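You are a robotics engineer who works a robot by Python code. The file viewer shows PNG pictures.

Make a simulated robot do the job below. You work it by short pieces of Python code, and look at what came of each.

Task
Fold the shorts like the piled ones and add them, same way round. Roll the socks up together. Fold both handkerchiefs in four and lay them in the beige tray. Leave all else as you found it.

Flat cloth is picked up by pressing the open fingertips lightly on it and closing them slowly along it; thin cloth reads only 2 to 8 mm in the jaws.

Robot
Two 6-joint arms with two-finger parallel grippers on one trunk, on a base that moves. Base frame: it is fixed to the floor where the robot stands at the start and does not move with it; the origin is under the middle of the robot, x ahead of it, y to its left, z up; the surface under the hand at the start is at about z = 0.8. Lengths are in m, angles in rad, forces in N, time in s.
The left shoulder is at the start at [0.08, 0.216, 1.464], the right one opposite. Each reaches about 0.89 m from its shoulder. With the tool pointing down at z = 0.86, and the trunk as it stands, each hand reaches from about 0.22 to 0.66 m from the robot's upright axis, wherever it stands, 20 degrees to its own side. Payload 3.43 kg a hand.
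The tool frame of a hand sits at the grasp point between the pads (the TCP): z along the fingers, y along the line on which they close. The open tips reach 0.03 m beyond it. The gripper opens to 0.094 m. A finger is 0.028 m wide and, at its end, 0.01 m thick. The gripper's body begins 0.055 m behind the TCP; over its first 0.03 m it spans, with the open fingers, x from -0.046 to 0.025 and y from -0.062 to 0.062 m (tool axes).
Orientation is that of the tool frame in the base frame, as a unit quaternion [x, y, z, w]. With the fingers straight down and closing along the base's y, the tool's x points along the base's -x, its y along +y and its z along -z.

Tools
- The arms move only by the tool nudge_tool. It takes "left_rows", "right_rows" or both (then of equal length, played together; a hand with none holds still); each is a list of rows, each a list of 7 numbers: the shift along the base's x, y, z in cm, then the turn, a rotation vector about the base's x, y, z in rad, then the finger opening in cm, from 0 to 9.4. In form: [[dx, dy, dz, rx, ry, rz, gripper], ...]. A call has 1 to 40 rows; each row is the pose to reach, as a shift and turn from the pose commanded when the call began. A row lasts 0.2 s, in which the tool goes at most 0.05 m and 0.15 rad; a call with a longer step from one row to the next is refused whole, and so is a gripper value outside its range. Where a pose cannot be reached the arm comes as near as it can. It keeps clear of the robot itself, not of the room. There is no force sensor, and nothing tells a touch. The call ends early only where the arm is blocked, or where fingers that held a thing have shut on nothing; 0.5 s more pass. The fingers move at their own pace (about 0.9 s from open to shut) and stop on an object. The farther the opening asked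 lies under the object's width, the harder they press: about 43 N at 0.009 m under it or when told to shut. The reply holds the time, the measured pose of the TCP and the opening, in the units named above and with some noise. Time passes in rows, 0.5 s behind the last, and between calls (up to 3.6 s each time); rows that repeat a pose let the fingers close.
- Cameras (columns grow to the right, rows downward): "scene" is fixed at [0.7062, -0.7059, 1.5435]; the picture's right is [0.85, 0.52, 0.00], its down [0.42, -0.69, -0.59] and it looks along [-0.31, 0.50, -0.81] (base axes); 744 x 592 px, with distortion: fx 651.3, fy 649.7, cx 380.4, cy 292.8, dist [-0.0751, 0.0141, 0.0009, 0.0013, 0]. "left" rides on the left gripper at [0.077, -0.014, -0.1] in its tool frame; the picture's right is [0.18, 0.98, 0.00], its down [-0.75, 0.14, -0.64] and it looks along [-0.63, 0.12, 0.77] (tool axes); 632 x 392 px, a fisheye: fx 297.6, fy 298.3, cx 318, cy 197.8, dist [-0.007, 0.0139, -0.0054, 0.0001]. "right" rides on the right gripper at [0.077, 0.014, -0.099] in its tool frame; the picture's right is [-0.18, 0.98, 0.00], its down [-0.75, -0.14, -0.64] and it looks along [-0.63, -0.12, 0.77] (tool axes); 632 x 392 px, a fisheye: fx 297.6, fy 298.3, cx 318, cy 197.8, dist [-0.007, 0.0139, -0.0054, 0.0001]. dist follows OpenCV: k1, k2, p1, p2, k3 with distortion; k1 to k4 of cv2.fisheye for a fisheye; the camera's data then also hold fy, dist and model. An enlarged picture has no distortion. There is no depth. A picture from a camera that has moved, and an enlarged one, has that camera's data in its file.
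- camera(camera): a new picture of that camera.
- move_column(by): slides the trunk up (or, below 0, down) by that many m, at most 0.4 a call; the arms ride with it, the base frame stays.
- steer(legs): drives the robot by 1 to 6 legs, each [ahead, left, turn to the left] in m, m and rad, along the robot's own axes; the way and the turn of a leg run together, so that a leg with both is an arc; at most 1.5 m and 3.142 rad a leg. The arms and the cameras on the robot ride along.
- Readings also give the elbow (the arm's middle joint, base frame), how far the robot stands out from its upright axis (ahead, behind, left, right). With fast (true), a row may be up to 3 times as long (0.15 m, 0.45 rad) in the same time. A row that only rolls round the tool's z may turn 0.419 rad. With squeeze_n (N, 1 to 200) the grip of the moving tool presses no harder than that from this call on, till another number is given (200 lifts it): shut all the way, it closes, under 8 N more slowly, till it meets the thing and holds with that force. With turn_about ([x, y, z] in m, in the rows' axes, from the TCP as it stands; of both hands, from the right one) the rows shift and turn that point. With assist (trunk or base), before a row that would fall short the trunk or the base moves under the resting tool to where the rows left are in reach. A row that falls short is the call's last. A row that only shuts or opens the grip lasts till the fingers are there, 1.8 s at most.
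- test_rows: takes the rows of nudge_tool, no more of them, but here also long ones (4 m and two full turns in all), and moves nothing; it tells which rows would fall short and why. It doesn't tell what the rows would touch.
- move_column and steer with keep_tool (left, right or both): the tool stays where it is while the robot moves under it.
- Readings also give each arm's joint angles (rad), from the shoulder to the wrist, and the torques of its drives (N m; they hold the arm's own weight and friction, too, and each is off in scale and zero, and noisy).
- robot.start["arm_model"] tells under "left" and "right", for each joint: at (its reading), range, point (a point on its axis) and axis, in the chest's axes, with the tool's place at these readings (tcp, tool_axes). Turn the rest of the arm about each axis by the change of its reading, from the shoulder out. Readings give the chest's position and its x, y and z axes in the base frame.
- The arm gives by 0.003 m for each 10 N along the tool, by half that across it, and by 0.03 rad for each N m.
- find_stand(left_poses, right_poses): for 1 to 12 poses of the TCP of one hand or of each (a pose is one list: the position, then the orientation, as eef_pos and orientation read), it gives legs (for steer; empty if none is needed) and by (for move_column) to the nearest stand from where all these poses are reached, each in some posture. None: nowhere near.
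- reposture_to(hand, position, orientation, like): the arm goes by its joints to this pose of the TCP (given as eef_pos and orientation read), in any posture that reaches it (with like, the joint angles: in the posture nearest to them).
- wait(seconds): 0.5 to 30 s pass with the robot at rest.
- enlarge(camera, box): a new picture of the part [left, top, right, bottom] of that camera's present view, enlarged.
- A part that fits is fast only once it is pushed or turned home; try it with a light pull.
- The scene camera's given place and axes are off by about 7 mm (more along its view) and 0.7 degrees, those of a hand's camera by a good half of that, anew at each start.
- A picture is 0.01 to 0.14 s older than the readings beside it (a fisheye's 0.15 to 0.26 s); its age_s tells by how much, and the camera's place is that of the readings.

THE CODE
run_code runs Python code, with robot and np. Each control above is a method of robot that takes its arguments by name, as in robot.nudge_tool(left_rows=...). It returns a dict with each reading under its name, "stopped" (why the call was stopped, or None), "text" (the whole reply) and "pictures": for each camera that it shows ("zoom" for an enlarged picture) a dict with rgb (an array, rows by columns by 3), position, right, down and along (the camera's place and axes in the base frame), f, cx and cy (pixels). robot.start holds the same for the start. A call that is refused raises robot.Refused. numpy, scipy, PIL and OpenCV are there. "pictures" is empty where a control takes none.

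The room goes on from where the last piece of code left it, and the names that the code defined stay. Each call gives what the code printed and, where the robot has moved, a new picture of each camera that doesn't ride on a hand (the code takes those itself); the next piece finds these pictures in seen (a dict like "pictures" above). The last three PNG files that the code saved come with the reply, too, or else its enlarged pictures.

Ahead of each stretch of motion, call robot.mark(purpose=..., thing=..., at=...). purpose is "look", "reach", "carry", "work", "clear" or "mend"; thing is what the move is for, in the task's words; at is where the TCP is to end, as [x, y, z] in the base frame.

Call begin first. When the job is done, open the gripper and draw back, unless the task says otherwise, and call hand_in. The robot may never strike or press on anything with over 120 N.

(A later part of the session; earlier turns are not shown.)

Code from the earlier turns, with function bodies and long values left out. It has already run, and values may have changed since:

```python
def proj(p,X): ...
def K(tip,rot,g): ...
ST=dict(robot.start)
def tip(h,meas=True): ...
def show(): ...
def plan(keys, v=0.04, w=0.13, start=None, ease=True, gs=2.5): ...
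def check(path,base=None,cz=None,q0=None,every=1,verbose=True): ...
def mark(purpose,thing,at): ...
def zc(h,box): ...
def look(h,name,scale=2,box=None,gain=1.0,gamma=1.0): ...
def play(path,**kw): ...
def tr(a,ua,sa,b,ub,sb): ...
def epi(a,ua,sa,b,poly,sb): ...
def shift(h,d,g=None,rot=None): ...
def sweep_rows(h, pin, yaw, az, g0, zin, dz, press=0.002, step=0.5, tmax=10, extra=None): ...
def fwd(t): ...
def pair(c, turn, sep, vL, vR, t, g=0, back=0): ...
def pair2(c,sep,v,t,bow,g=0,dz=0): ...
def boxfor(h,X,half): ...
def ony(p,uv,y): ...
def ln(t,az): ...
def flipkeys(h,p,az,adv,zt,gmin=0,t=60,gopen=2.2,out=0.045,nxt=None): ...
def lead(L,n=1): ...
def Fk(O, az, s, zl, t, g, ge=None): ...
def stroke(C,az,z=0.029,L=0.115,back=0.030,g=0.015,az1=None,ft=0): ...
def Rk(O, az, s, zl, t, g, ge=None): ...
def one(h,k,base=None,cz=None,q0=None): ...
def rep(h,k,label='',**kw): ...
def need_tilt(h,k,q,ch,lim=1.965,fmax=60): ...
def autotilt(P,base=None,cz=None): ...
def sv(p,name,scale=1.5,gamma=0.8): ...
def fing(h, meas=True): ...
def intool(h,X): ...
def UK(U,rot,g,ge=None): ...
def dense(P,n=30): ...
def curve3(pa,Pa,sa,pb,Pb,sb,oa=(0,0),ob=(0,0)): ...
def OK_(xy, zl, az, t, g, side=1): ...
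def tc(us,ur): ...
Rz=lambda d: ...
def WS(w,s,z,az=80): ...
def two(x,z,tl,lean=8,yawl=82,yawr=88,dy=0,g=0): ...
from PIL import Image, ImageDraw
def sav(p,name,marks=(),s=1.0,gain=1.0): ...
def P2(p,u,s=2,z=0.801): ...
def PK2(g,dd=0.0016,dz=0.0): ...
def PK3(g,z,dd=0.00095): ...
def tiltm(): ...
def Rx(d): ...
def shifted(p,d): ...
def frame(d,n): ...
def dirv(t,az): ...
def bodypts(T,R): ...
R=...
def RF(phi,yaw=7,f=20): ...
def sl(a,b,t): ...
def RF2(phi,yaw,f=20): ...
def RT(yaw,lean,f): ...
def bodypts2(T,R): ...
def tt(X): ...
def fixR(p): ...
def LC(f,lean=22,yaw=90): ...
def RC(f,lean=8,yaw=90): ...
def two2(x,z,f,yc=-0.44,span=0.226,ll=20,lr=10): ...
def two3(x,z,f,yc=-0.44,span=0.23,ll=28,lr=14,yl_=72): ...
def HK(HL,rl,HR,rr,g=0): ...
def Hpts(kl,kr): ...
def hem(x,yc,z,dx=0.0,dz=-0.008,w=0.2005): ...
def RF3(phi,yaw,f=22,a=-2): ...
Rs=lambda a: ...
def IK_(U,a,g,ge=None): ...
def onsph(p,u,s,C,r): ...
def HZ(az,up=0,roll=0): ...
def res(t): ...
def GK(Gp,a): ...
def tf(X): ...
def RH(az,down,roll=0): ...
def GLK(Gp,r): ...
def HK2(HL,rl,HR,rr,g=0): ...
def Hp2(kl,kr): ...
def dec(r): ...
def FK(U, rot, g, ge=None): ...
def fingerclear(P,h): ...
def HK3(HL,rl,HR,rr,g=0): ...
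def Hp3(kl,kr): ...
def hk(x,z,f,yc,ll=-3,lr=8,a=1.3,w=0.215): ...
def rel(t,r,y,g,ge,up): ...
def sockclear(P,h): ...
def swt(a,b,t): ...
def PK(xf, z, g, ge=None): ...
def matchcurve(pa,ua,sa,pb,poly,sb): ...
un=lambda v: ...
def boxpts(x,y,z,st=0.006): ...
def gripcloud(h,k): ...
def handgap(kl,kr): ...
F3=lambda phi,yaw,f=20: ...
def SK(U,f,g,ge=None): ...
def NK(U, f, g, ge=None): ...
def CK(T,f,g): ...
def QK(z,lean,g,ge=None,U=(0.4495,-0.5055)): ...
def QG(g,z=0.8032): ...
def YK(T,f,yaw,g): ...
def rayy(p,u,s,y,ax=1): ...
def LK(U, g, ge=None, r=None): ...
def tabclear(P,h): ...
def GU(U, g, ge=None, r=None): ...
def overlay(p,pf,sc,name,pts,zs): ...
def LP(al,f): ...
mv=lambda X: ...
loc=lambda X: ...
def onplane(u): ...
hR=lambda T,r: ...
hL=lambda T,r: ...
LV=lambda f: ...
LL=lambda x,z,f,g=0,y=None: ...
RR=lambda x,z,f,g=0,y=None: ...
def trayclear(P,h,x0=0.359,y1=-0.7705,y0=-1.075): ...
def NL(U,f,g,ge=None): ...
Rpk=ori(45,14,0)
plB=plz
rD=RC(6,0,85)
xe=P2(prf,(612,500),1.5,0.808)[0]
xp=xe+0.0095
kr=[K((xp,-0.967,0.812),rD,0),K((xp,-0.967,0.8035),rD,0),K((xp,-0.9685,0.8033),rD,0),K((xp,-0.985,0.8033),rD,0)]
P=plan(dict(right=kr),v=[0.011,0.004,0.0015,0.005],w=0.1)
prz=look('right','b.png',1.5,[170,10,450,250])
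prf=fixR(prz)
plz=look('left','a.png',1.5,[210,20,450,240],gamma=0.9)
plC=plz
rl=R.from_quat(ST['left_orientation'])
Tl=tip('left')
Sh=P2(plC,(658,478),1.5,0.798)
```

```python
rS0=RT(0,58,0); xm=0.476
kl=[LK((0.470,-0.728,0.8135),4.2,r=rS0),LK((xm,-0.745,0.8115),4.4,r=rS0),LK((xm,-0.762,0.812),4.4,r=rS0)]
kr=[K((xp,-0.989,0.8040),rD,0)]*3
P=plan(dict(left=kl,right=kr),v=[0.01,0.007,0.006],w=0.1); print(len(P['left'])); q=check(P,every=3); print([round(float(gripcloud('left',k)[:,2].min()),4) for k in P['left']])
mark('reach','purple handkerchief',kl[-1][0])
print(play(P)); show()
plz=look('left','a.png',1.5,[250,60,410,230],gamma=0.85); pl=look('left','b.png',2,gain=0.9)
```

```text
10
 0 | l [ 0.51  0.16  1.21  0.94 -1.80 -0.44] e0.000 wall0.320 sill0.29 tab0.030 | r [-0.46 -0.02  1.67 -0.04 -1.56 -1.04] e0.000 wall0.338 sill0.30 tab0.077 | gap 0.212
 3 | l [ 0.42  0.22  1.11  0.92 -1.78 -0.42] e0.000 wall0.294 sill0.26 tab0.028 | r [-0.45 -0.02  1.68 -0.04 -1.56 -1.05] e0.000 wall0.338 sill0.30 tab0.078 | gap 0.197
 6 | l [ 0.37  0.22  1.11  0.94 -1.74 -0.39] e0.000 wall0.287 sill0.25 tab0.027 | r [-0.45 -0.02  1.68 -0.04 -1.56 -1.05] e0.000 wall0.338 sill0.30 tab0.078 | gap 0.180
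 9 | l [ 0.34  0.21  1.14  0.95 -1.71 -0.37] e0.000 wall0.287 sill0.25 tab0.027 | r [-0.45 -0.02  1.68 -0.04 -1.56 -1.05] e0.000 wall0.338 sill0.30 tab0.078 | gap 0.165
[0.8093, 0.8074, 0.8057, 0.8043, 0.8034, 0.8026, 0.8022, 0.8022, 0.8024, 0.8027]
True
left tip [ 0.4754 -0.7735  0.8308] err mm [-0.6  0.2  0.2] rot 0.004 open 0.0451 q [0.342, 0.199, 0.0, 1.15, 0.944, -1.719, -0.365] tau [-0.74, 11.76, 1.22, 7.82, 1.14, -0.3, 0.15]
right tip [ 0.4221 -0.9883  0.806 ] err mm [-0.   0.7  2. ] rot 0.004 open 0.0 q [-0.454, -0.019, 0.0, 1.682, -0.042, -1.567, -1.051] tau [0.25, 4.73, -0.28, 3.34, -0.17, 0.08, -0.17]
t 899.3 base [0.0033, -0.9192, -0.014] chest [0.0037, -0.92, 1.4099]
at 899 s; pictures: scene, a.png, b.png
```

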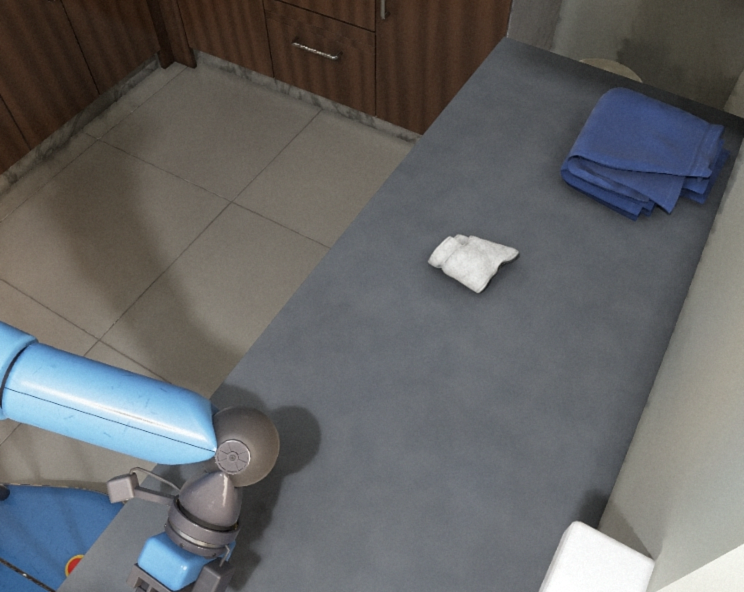

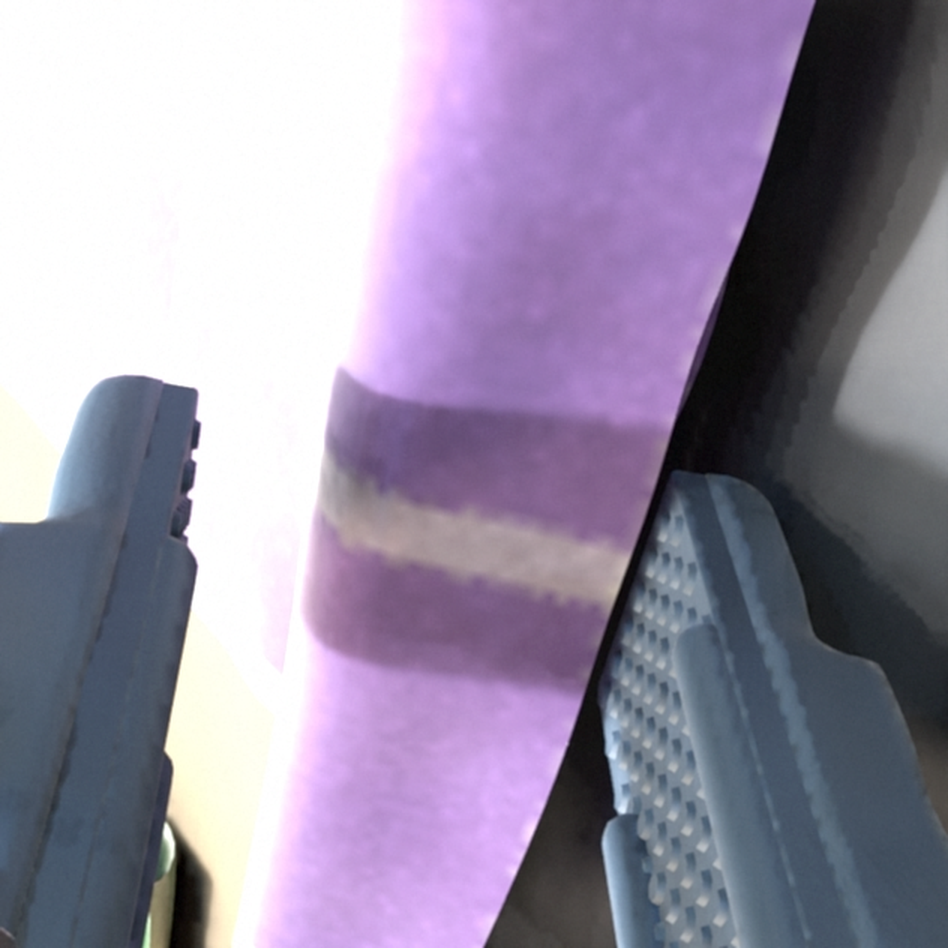

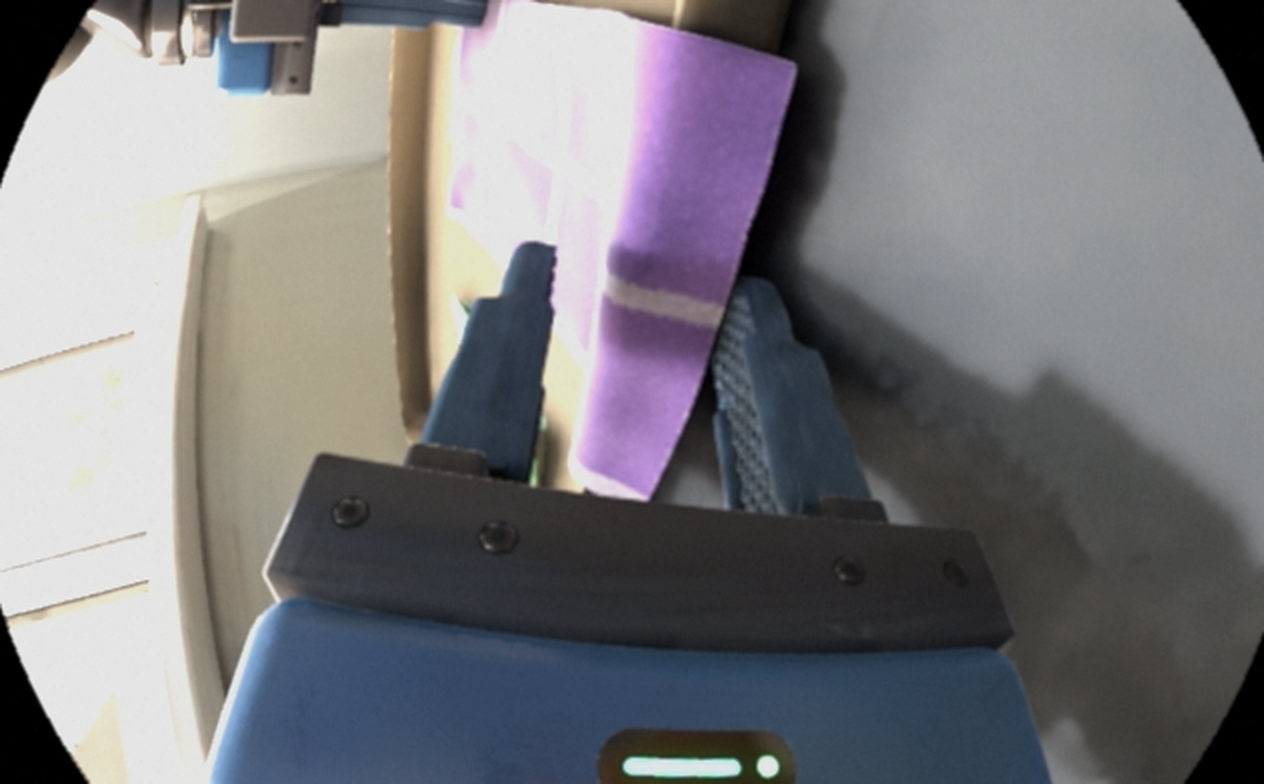

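```python
rl=R.from_quat(ST['left_orientation']); Tl=tip('left'); loc=lambda X: np.round(rl.inv().apply(np.array(X)-Tl),4)
for x in (0.468,0.472,0.476):
    X=rayy(plz,(622,578),1.5,x,0); print(np.round(X,4),loc(X))
print(tr(plC,(392,578),1.5,plz,(622,578),1.5),tr(plC,(462,251),1.5,pl,(796,65),2))
for z in (0.815,0.82,0.825): print(np.round(P2(plz,(622,578),1.5,z),4),np.round(P2(pl,(796,65),2,z),4))
print('rim',P2(pl,(678,15),2,0.831),'foot',P2(pl,(780,40),2,0.798))
```

```text
[ 0.468  -0.7541  0.82  ] [ 0.0074  0.0195 -0.0107]
[ 0.472  -0.7588  0.8148] [ 0.0034  0.0214 -0.0039]
[ 0.476  -0.7636  0.8095] [-0.0006  0.0233  0.0029]
(array([ 0.4816, -0.7666,  0.8046]), np.float64(0.0023)) (array([ 0.4103, -0.7635,  0.8069]), np.float64(0.0026))
[ 0.4718 -0.7586  0.815 ] [ 0.4078 -0.7587  0.815 ]
[ 0.468  -0.7541  0.82  ] [ 0.4073 -0.7542  0.82  ]
[ 0.4642 -0.7496  0.825 ] [ 0.4068 -0.7497  0.825 ]
rim [ 0.4038 -0.7805  0.831 ] foot [ 0.4047 -0.7814  0.798 ]
at 899 s; pictures: none, as the robot has not moved
```

```python
kl=[LK((xm,-0.770,0.812),4.4,r=rS0),LK((xm,-0.7705,0.820),3.8,r=rS0),LK((xm,-0.769,0.830),2.8,r=rS0)]
P=plan(dict(left=kl),v=[0.004,0.005,0.005],w=0.1,gs=0.6); print(len(P['left']))
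mark('reach','purple handkerchief',kl[-1][0])
print(play(P)); show()
plz=look('left','a.png',1.5,[250,60,410,230],gamma=0.85); pl=look('left','b.png',2,gain=0.9)
```

```text
6
True
left tip [ 0.4759 -0.7769  0.8417] err mm [-0.1 -0.5 -0.2] rot 0.004 open 0.0281 q [0.335, 0.185, 0.0, 1.206, 0.953, -1.735, -0.328] tau [-0.79, 11.95, 1.02, 7.66, 1.1, -0.35, 0.13]
right tip [ 0.4221 -0.9884  0.806 ] err mm [-0.   0.6  2. ] rot 0.004 open 0.0 q [-0.454, -0.019, 0.0, 1.682, -0.042, -1.567, -1.051] tau [0.25, 5.02, -0.14, 3.21, -0.09, 0.07, -0.15]
t 900.9 base [0.0033, -0.9191, -0.014] chest [0.0038, -0.9199, 1.41]
at 901 s; pictures: scene, a.png, b.png
```

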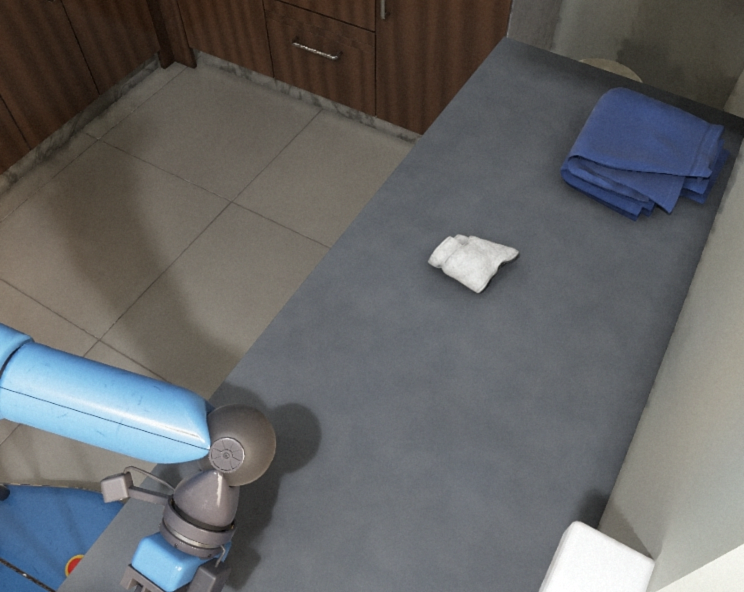

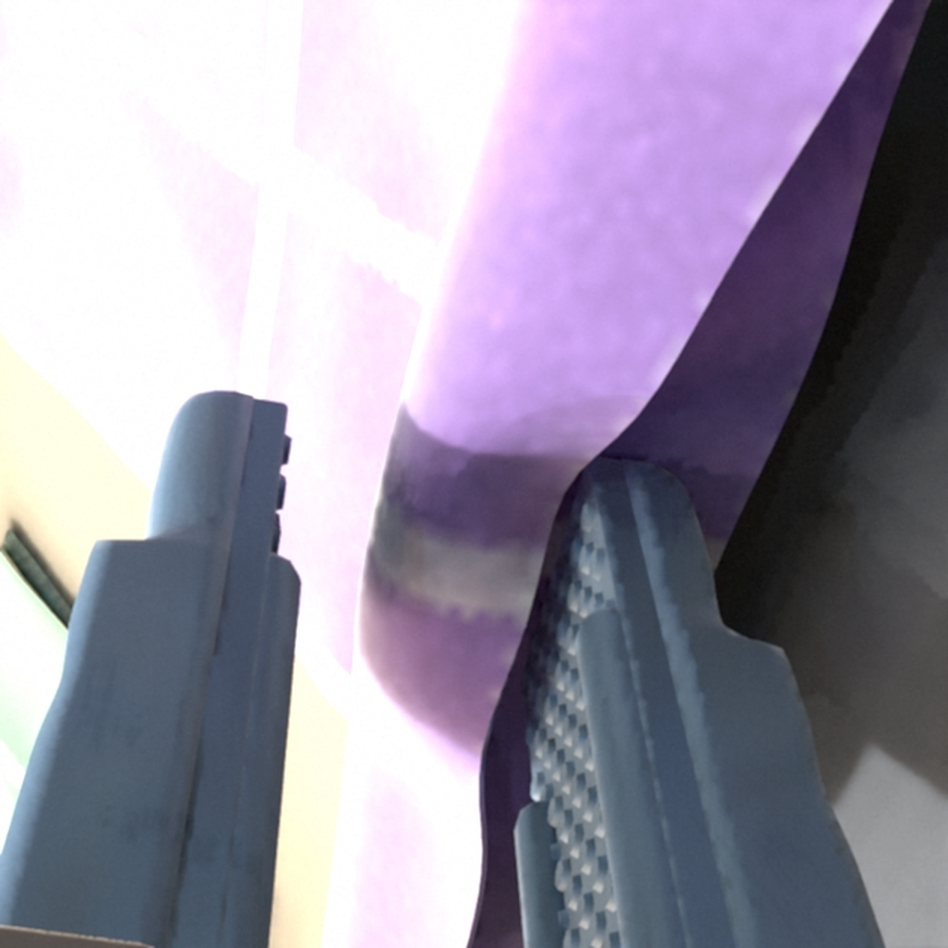

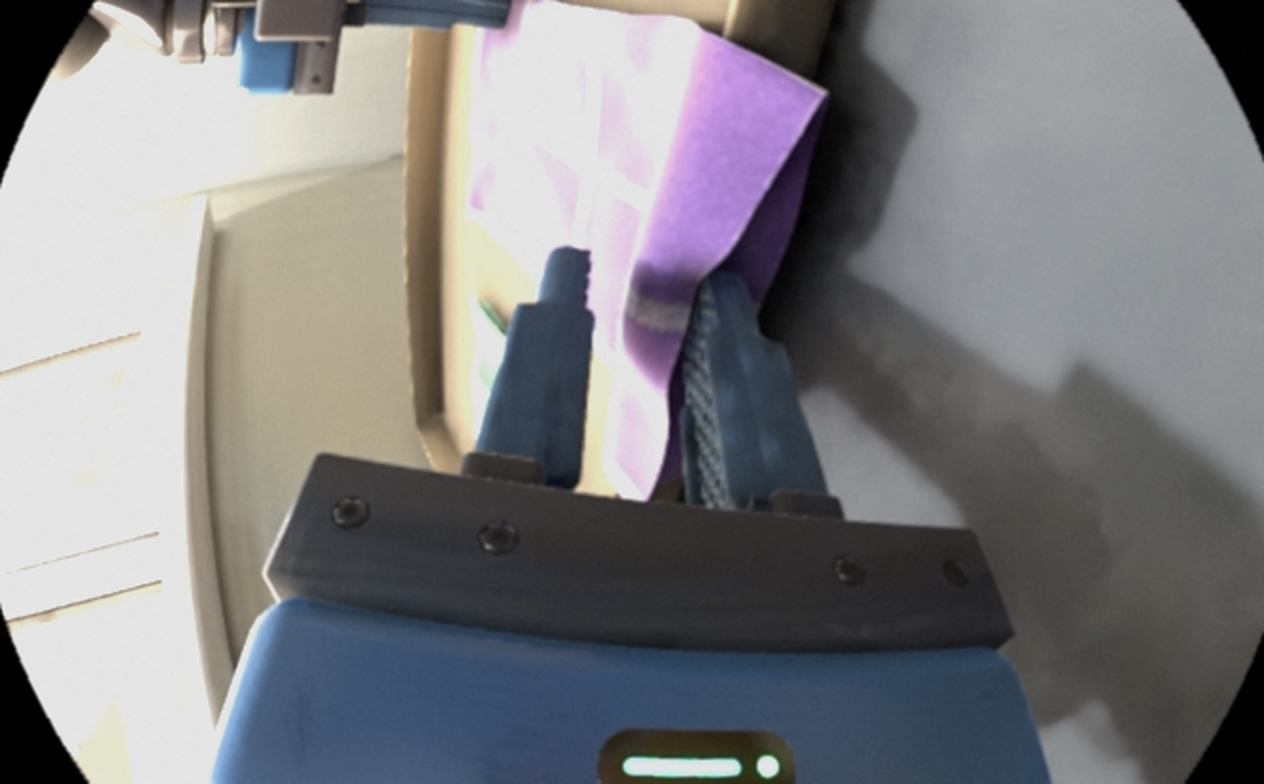

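```python
print('lower layer',[ (np.round(X,3).tolist(),round(float(np.hypot(X[1]+0.778,X[2]-0.832)),3)) for X in [P2(plz,(722,555),1.5,z) for z in (0.805,0.81,0.815,0.82)]])
kl=[LK((xm,-0.758,0.824),3.4,r=rS0),LK((xm,-0.745,0.816),4.0,r=rS0)]
kr=[K((xp,-0.991,0.8040),rD,0),K((xp,-0.998,0.8040),rD,0)]
P=plan(dict(left=kl,right=kr),v=0.006,w=0.1,gs=0.6); print(len(P['left']))
mark('mend','purple handkerchief',kl[-1][0])
print(play(P)); show()
plz=look('left','a.png',1.5,[250,0,450,230],gamma=0.8); prz=look('right','b.png',1.5,[130,30,430,270]); prf=fixR(prz)
```

```text
lower layer [([0.477, -0.768, 0.805], 0.029), ([0.474, -0.764, 0.81], 0.026), ([0.47, -0.76, 0.815], 0.025), ([0.467, -0.756, 0.82], 0.025)]
5
True
left tip [ 0.4758 -0.7552  0.8332] err mm [-0.2  0.4  0.2] rot 0.002 open 0.04 q [0.384, 0.216, 0.0, 1.133, 0.934, -1.751, -0.391] tau [-1.23, 11.45, 0.78, 8.05, 0.97, -0.3, 0.19]
right tip [ 0.4224 -0.9974  0.806 ] err mm [0.3 0.6 2. ] rot 0.004 open 0.0 q [-0.428, -0.028, 0.0, 1.693, -0.038, -1.566, -1.075] tau [0.71, 5.32, -0.12, 3.1, -0.3, 0.04, -0.22]
t 902.4 base [0.0033, -0.9191, -0.014] chest [0.0037, -0.9197, 1.41]
at 902 s; pictures: scene, a.png, b.png
```

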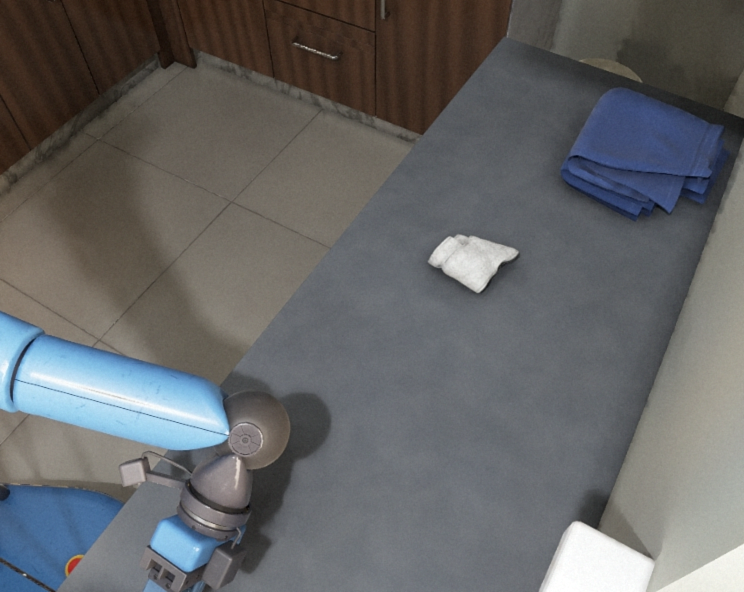

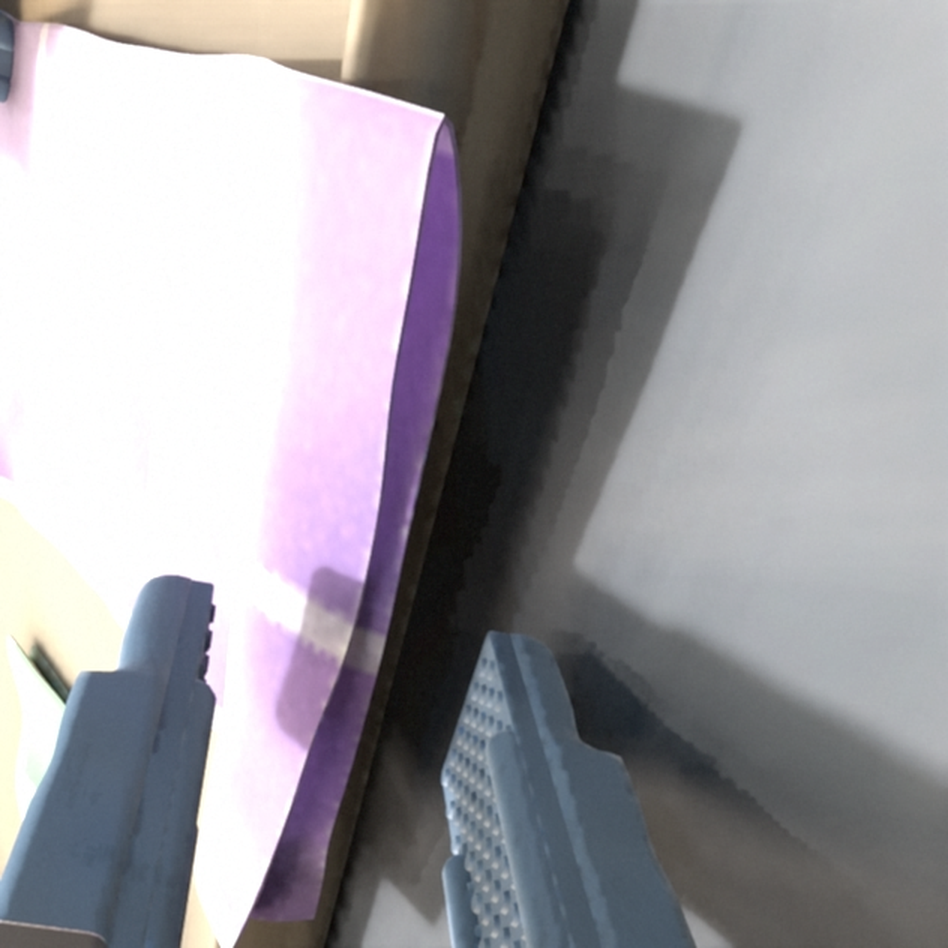

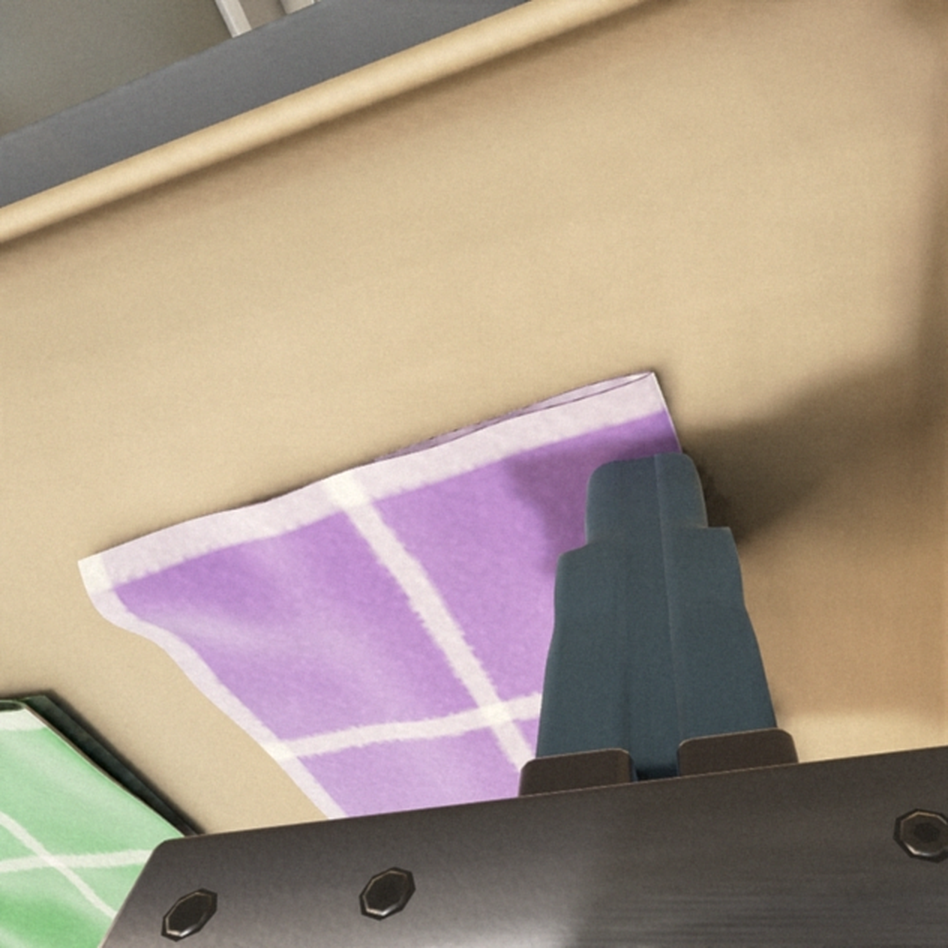

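```python
import linecache
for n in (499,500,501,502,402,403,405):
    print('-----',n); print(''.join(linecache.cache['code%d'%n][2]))
show()
pl=look('left','a.png',2); pr=fixR(look('right','b.png',2))
```

```text
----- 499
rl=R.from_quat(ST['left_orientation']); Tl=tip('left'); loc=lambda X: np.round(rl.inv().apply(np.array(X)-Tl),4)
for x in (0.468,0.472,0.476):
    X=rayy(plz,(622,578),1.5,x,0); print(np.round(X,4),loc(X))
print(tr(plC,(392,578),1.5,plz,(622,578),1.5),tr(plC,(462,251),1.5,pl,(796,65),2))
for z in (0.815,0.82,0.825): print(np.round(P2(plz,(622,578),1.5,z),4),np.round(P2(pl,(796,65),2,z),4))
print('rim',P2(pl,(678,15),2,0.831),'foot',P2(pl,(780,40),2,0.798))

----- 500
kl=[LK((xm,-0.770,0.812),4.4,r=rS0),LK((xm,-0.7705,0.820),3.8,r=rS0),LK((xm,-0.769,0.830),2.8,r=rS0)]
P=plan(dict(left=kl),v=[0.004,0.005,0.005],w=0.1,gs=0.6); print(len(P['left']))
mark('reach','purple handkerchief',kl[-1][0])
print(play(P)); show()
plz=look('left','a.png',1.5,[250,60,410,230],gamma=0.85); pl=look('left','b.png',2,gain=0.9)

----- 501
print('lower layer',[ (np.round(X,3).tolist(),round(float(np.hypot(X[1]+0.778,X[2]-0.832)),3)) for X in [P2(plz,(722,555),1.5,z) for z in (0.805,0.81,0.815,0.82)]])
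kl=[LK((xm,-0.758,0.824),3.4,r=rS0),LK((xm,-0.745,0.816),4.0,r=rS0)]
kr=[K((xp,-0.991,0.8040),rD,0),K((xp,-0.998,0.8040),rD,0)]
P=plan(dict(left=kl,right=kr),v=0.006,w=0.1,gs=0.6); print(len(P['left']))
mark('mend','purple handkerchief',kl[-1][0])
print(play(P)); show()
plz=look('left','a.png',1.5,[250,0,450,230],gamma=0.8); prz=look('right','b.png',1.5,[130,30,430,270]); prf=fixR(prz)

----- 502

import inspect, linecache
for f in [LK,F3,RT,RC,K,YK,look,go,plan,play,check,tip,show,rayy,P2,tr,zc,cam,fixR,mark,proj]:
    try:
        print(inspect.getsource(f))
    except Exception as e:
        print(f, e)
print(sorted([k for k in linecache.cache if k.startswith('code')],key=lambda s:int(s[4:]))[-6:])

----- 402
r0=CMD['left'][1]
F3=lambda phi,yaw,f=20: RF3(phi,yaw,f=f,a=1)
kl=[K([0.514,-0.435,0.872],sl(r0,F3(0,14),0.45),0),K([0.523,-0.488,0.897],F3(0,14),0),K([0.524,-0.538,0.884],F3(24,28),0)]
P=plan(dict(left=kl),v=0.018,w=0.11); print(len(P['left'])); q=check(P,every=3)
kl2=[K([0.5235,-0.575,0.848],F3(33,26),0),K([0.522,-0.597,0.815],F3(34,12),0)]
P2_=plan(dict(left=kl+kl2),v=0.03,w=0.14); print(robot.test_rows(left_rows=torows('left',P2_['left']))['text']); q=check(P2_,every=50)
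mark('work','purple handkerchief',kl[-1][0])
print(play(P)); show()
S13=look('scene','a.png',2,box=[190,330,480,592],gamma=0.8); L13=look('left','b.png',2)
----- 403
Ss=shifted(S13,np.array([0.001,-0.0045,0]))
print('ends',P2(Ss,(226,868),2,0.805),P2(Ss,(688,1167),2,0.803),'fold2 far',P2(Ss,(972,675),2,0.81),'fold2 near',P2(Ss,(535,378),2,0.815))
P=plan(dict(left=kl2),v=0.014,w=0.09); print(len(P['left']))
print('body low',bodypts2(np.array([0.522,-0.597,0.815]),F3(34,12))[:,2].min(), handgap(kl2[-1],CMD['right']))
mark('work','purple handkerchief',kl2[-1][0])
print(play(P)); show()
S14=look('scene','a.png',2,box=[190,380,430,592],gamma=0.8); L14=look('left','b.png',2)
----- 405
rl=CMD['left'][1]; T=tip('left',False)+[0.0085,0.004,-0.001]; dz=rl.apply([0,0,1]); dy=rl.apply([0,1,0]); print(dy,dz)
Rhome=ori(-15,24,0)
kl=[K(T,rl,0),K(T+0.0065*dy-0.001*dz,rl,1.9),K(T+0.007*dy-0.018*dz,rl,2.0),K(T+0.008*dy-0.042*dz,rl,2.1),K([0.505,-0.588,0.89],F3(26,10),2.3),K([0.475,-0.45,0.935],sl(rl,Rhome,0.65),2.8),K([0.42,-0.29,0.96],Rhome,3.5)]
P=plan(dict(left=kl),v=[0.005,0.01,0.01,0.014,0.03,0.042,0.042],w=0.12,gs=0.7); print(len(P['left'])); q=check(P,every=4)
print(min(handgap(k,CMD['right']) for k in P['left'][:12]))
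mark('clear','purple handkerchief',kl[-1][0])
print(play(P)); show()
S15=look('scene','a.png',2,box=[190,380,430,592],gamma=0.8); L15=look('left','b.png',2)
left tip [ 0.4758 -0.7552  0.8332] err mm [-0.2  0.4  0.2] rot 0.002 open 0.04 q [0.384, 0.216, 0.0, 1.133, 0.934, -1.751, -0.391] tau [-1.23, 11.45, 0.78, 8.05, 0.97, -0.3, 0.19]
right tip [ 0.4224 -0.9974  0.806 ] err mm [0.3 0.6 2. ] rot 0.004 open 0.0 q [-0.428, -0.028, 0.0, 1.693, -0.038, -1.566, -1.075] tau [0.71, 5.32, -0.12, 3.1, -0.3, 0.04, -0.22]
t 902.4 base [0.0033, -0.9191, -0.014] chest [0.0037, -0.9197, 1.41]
at 902 s; pictures: a.png, b.png
```

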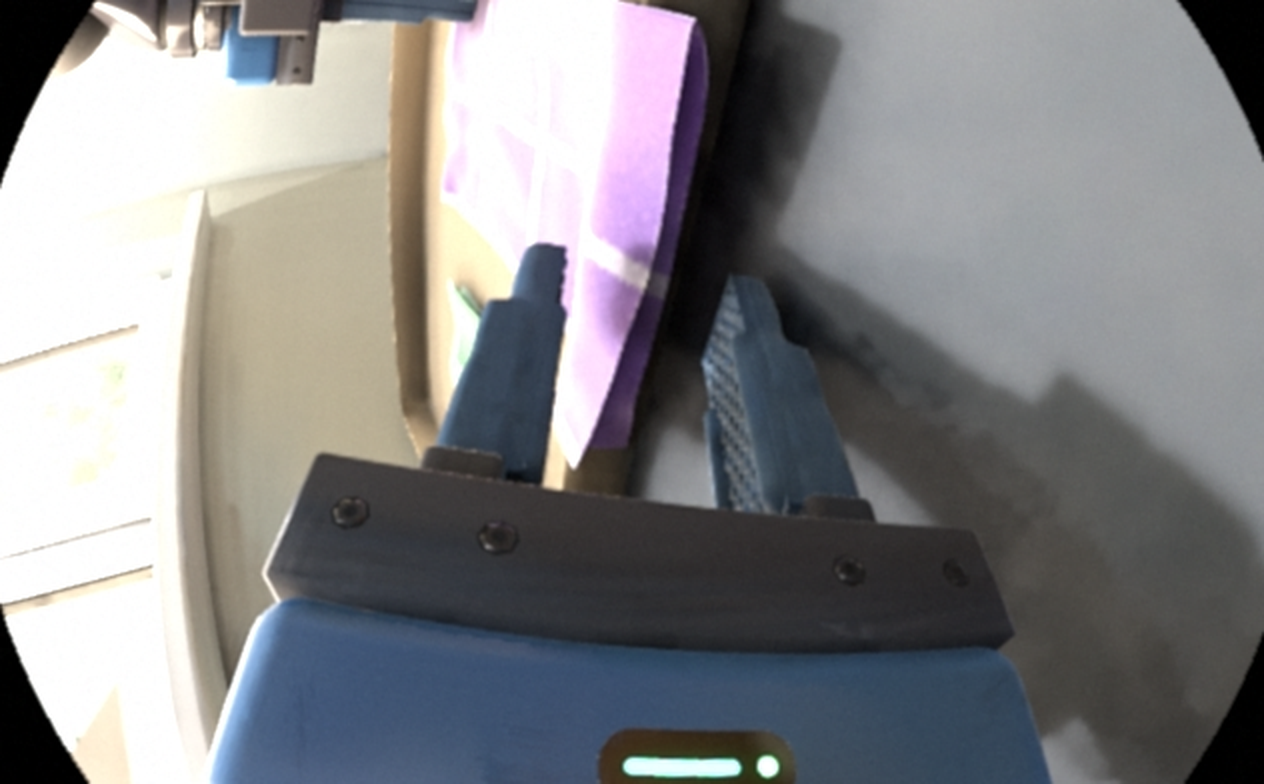

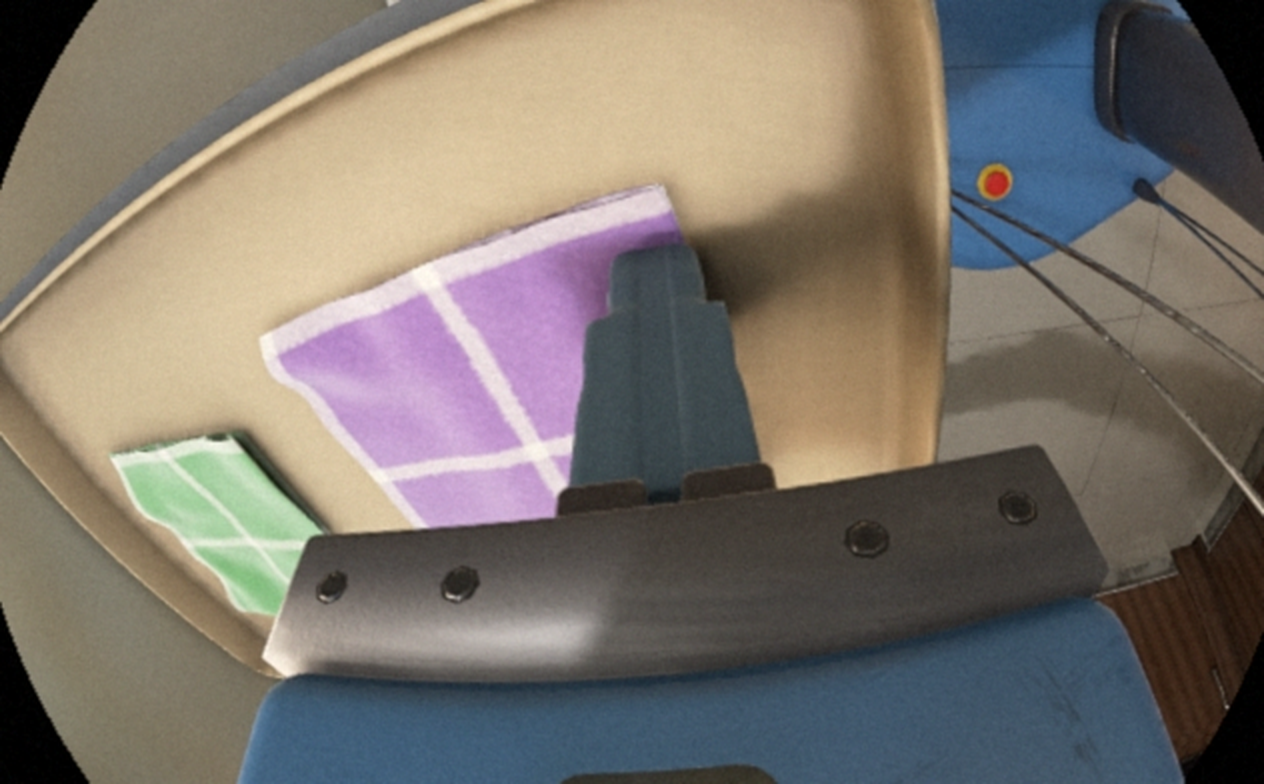

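```python
print(pl['position'])
plz=look('left','a.png',1.5,[250,0,450,250],gamma=0.8)
for nm,u in dict(up=(649,284),low=(665,290)).items():
    print(nm,[np.round(rayy(pl,u,2,x,0),4).tolist() for x in (0.468,0.472,0.476,0.48)])
for nm,u in dict(tube=(698,20),tube2=(708,50)).items():
    print(nm,[np.round(rayy(pl,u,2,x,0),4).tolist() for x in (0.403,0.408,0.413,0.418)])
for nm,u in dict(farup=(577,466),farlow=(626,445)).items():
    print(nm,[np.round(rayy(pl,u,2,x,0),4).tolist() for x in (0.535,0.54,0.545,0.55)])
print(rS0.as_matrix())
```

```text
[ 0.3981 -0.6531  0.9137]
up [[0.468, -0.7534, 0.832], [0.472, -0.7591, 0.8273], [0.476, -0.7648, 0.8226], [0.48, -0.7706, 0.8179]]
low [[0.468, -0.7498, 0.8295], [0.472, -0.7554, 0.8247], [0.476, -0.7609, 0.8199], [0.48, -0.7664, 0.8151]]
tube [[0.403, -0.7388, 0.8463], [0.408, -0.8255, 0.778], [0.413, -0.9122, 0.7098], [0.418, -0.9989, 0.6416]]
tube2 [[0.403, -0.695, 0.879], [0.408, -0.7373, 0.8439], [0.413, -0.7796, 0.8087], [0.418, -0.8219, 0.7736]]
farup [[0.535, -0.7582, 0.8404], [0.54, -0.7621, 0.8377], [0.545, -0.7659, 0.835], [0.55, -0.7698, 0.8324]]
farlow [[0.535, -0.7605, 0.8208], [0.54, -0.7644, 0.8174], [0.545, -0.7683, 0.814], [0.55, -0.7722, 0.8106]]
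[[-1.      0.      0.    ]
 [ 0.      0.5299 -0.848 ]
 [-0.     -0.848  -0.5299]]
at 902 s; pictures: a.png
```

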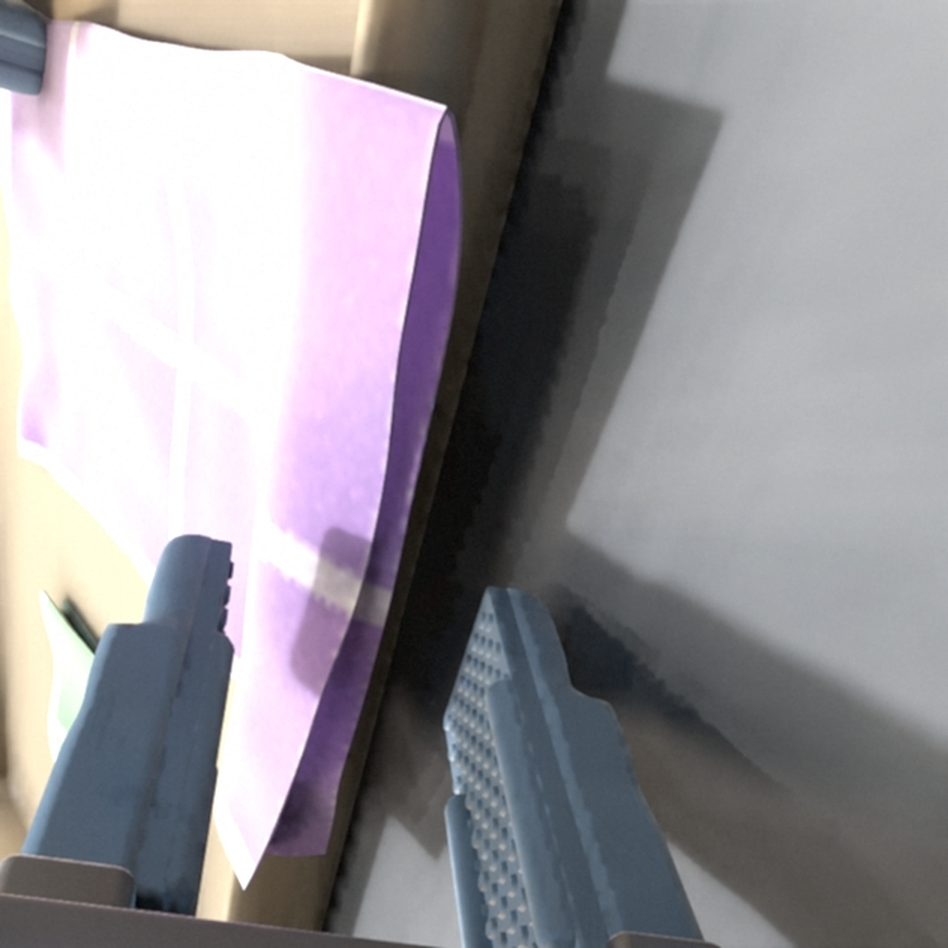

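```python
xm=0.474
kl=[LK((xm,-0.754,0.8110),4.4,r=rS0),LK((xm,-0.7705,0.8110),4.4,r=rS0),LK((xm,-0.7715,0.820),3.8,r=rS0),LK((xm,-0.7715,0.829),2.9,r=rS0)]
P=plan(dict(left=kl),v=[0.007,0.006,0.005,0.005],w=0.1,gs=0.6); print(len(P['left']))
mark('reach','purple handkerchief',kl[-1][0])
print(play(P)); show()
plz=look('left','a.png',1.5,[250,40,420,240],gamma=0.85); pl=look('left','b.png',2,gain=0.9)
```

```text
8
True
left tip [ 0.475  -0.7795  0.841 ] err mm [ 1.  -0.3 -0.3] rot 0.006 open 0.0286 q [0.33, 0.18, 0.0, 1.21, 0.955, -1.73, -0.326] tau [-1.29, 11.5, 1.18, 7.39, 1.06, -0.32, 0.15]
right tip [ 0.4225 -0.9977  0.806 ] err mm [0.4 0.3 2. ] rot 0.004 open 0.0 q [-0.428, -0.028, 0.0, 1.693, -0.04, -1.567, -1.075] tau [0.36, 4.92, -0.19, 3.44, -0.14, 0.06, -0.17]
t 905.0 base [0.0033, -0.9192, -0.014] chest [0.0037, -0.9199, 1.41]
at 905 s; pictures: scene, a.png, b.png
```

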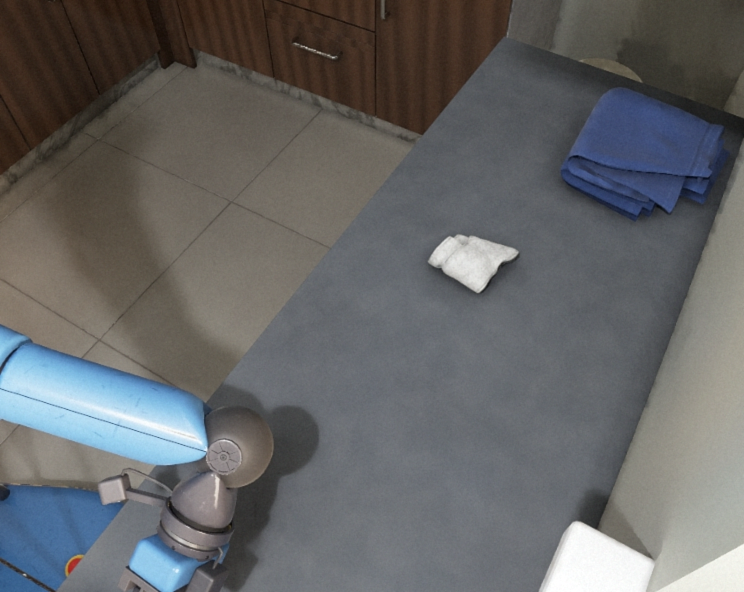

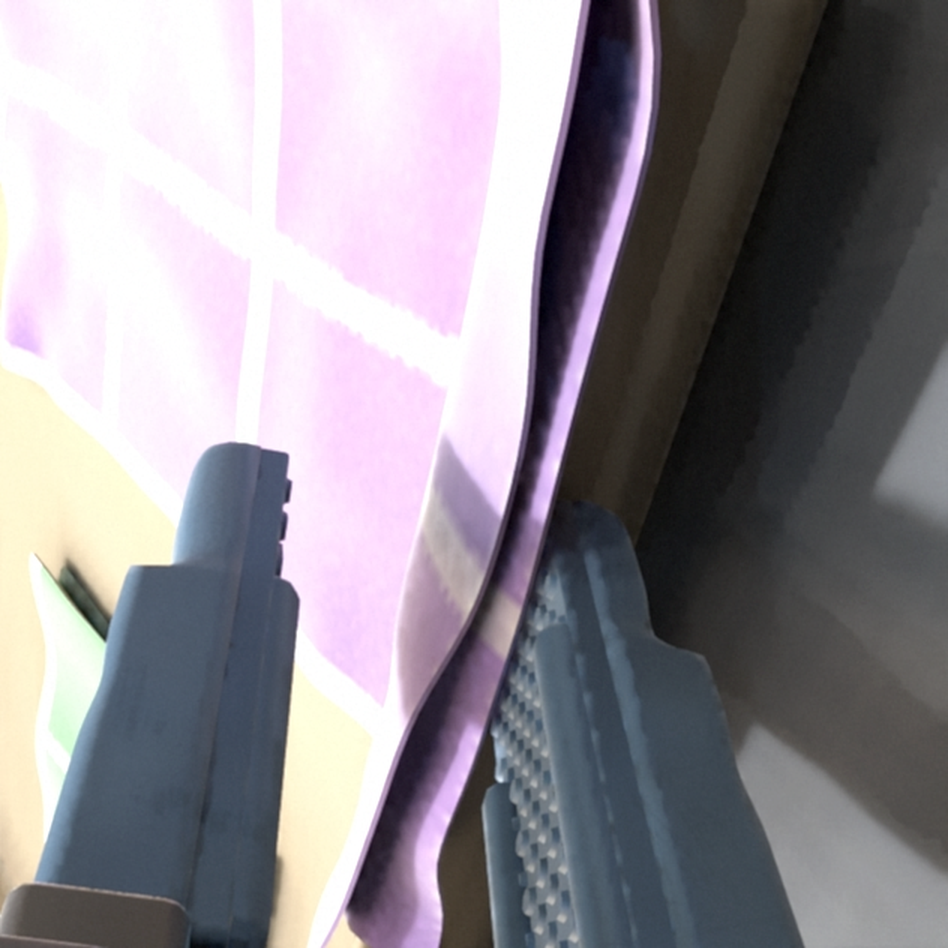

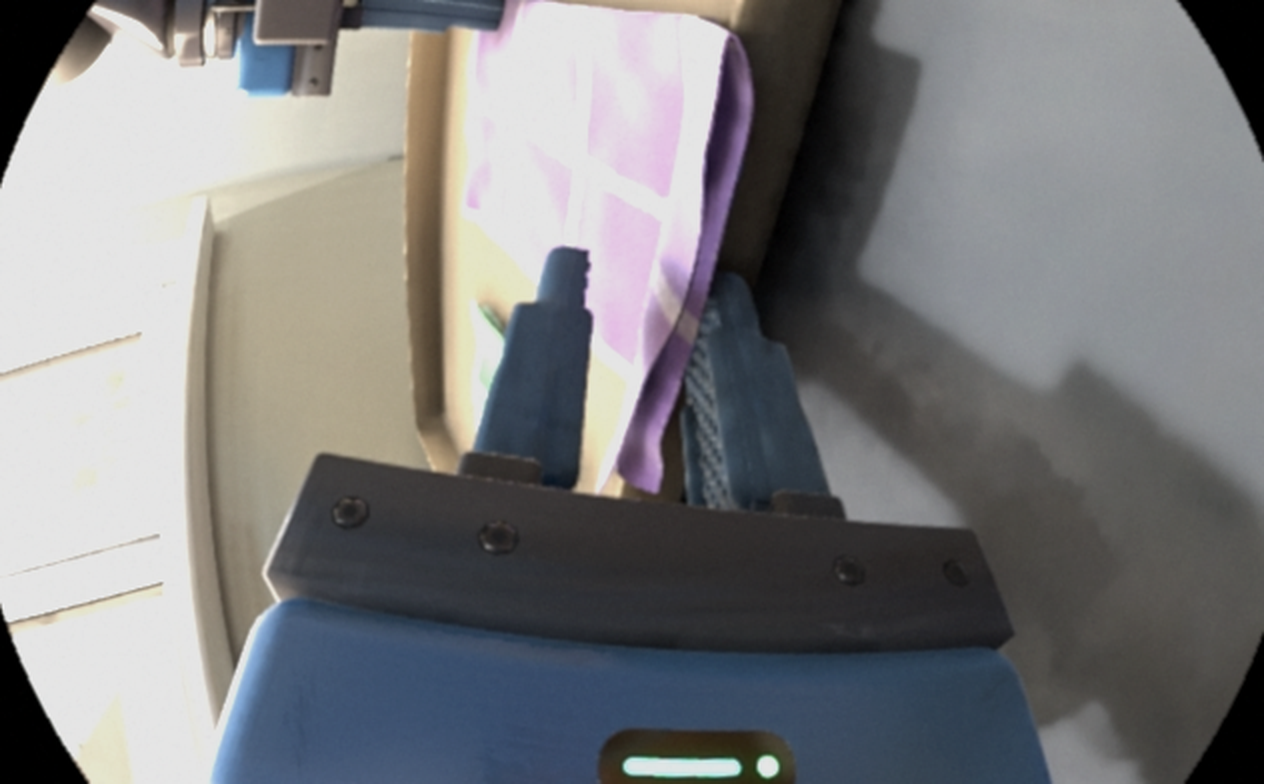

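```python
rl=R.from_quat(ST['left_orientation']); Tl=tip('left'); loc=lambda X: np.round(rl.inv().apply(np.array(X)-Tl),4)
for nm,u in dict(up=(478,610),low=(513,642)).items():
    for x in (0.466,0.47,0.474,0.478):
        X=rayy(plz,u,1.5,x,0); print(nm,np.round(X,4),loc(X))
print(tr(plz,(513,642),1.5,pl,(697,330),2))
# pad landmarks in the picture
for zz in (0,-0.01,-0.015,-0.02,-0.03):
    print(zz,[np.round(proj(plz,Tl+rl.apply([xx,0.0143,zz]))*1.5).tolist() for xx in (0.012,0,-0.012)])
I=Image.fromarray(plz['rgb']).crop((230,280,450,580)).resize((880,1200),Image.LANCZOS); I.save('a.png')
```

```text
up [ 0.466  -0.7594  0.8438] [ 0.009   0.0083 -0.0185]
up [ 0.47   -0.7642  0.8393] [ 0.005   0.0096 -0.012 ]
up [ 0.474  -0.7689  0.8347] [ 0.001   0.0109 -0.0056]
up [ 0.478  -0.7737  0.8302] [-0.003   0.0122  0.0009]
low [ 0.466  -0.7533  0.8436] [ 0.009   0.0117 -0.0235]
low [ 0.47   -0.7578  0.8391] [ 0.005   0.0132 -0.0174]
low [ 0.474  -0.7622  0.8345] [ 0.001   0.0147 -0.0112]
low [ 0.478  -0.7666  0.83  ] [-0.003   0.0162 -0.005 ]
(array([ 0.3972, -0.6774,  0.9216]), np.float64(0.0))
0 [[525.0, 509.0], [500.0, 596.0], [478.0, 675.0]]
-0.01 [[533.0, 553.0], [506.0, 643.0], [482.0, 723.0]]
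-0.015 [[537.0, 577.0], [510.0, 668.0], [485.0, 749.0]]
-0.02 [[542.0, 603.0], [513.0, 694.0], [487.0, 776.0]]
-0.03 [[552.0, 658.0], [520.0, 752.0], [493.0, 836.0]]
at 905 s; pictures: a.png
```

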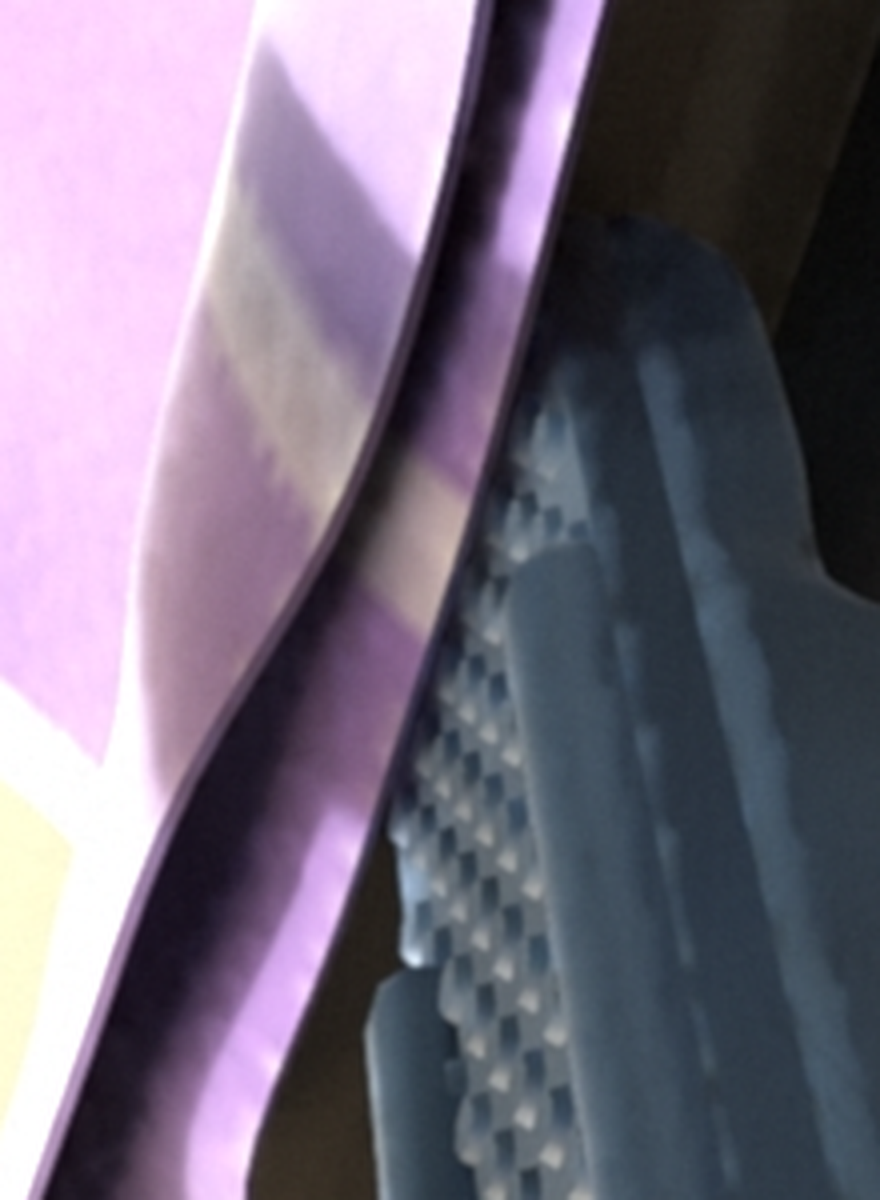

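```python
kl=[LK((xm,-0.7725,0.836),2.2,r=rS0),LK((xm,-0.7765,0.8415),1.5,r=rS0)]
P=plan(dict(left=kl),v=0.004,w=0.1,gs=0.5); print(len(P['left']))
mark('reach','purple handkerchief',kl[-1][0])
print(play(P)); show()
plz=look('left','a.png',1.5,[270,90,400,220],gamma=0.85); pl=look('left','b.png',2,gain=0.9)
rl=R.from_quat(ST['left_orientation']); Tl=tip('left'); gl=ST['left_opening']
for zz in (0,-0.01,-0.015,-0.02,-0.03):
    print(zz,[np.round(proj(plz,Tl+rl.apply([xx,gl/2,zz]))*1.5).tolist() for xx in (0.012,0,-0.012)])
```

```text
4
True
left tip [ 0.4742 -0.7802  0.8475] err mm [ 0.2  0.2 -0.4] rot 0.002 open 0.0147 q [0.328, 0.173, 0.0, 1.237, 0.96, -1.744, -0.304] tau [-1.1, 11.05, 1.15, 7.63, 1.14, -0.26, 0.11]
right tip [ 0.4225 -0.9978  0.806 ] err mm [0.4 0.2 2. ] rot 0.004 open 0.0 q [-0.428, -0.028, 0.0, 1.693, -0.04, -1.567, -1.075] tau [0.16, 4.97, -0.06, 3.5, -0.07, 0.17, -0.18]
t 906.1 base [0.0033, -0.9192, -0.014] chest [0.0037, -0.92, 1.41]
0 [[475.0, 356.0], [439.0, 500.0], [407.0, 630.0]]
-0.01 [[483.0, 427.0], [444.0, 575.0], [410.0, 708.0]]
-0.015 [[487.0, 466.0], [447.0, 616.0], [412.0, 751.0]]
-0.02 [[491.0, 507.0], [450.0, 659.0], [413.0, 795.0]]
-0.03 [[500.0, 597.0], [456.0, 753.0], [417.0, 891.0]]
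at 907 s; pictures: scene, a.png, b.png
```

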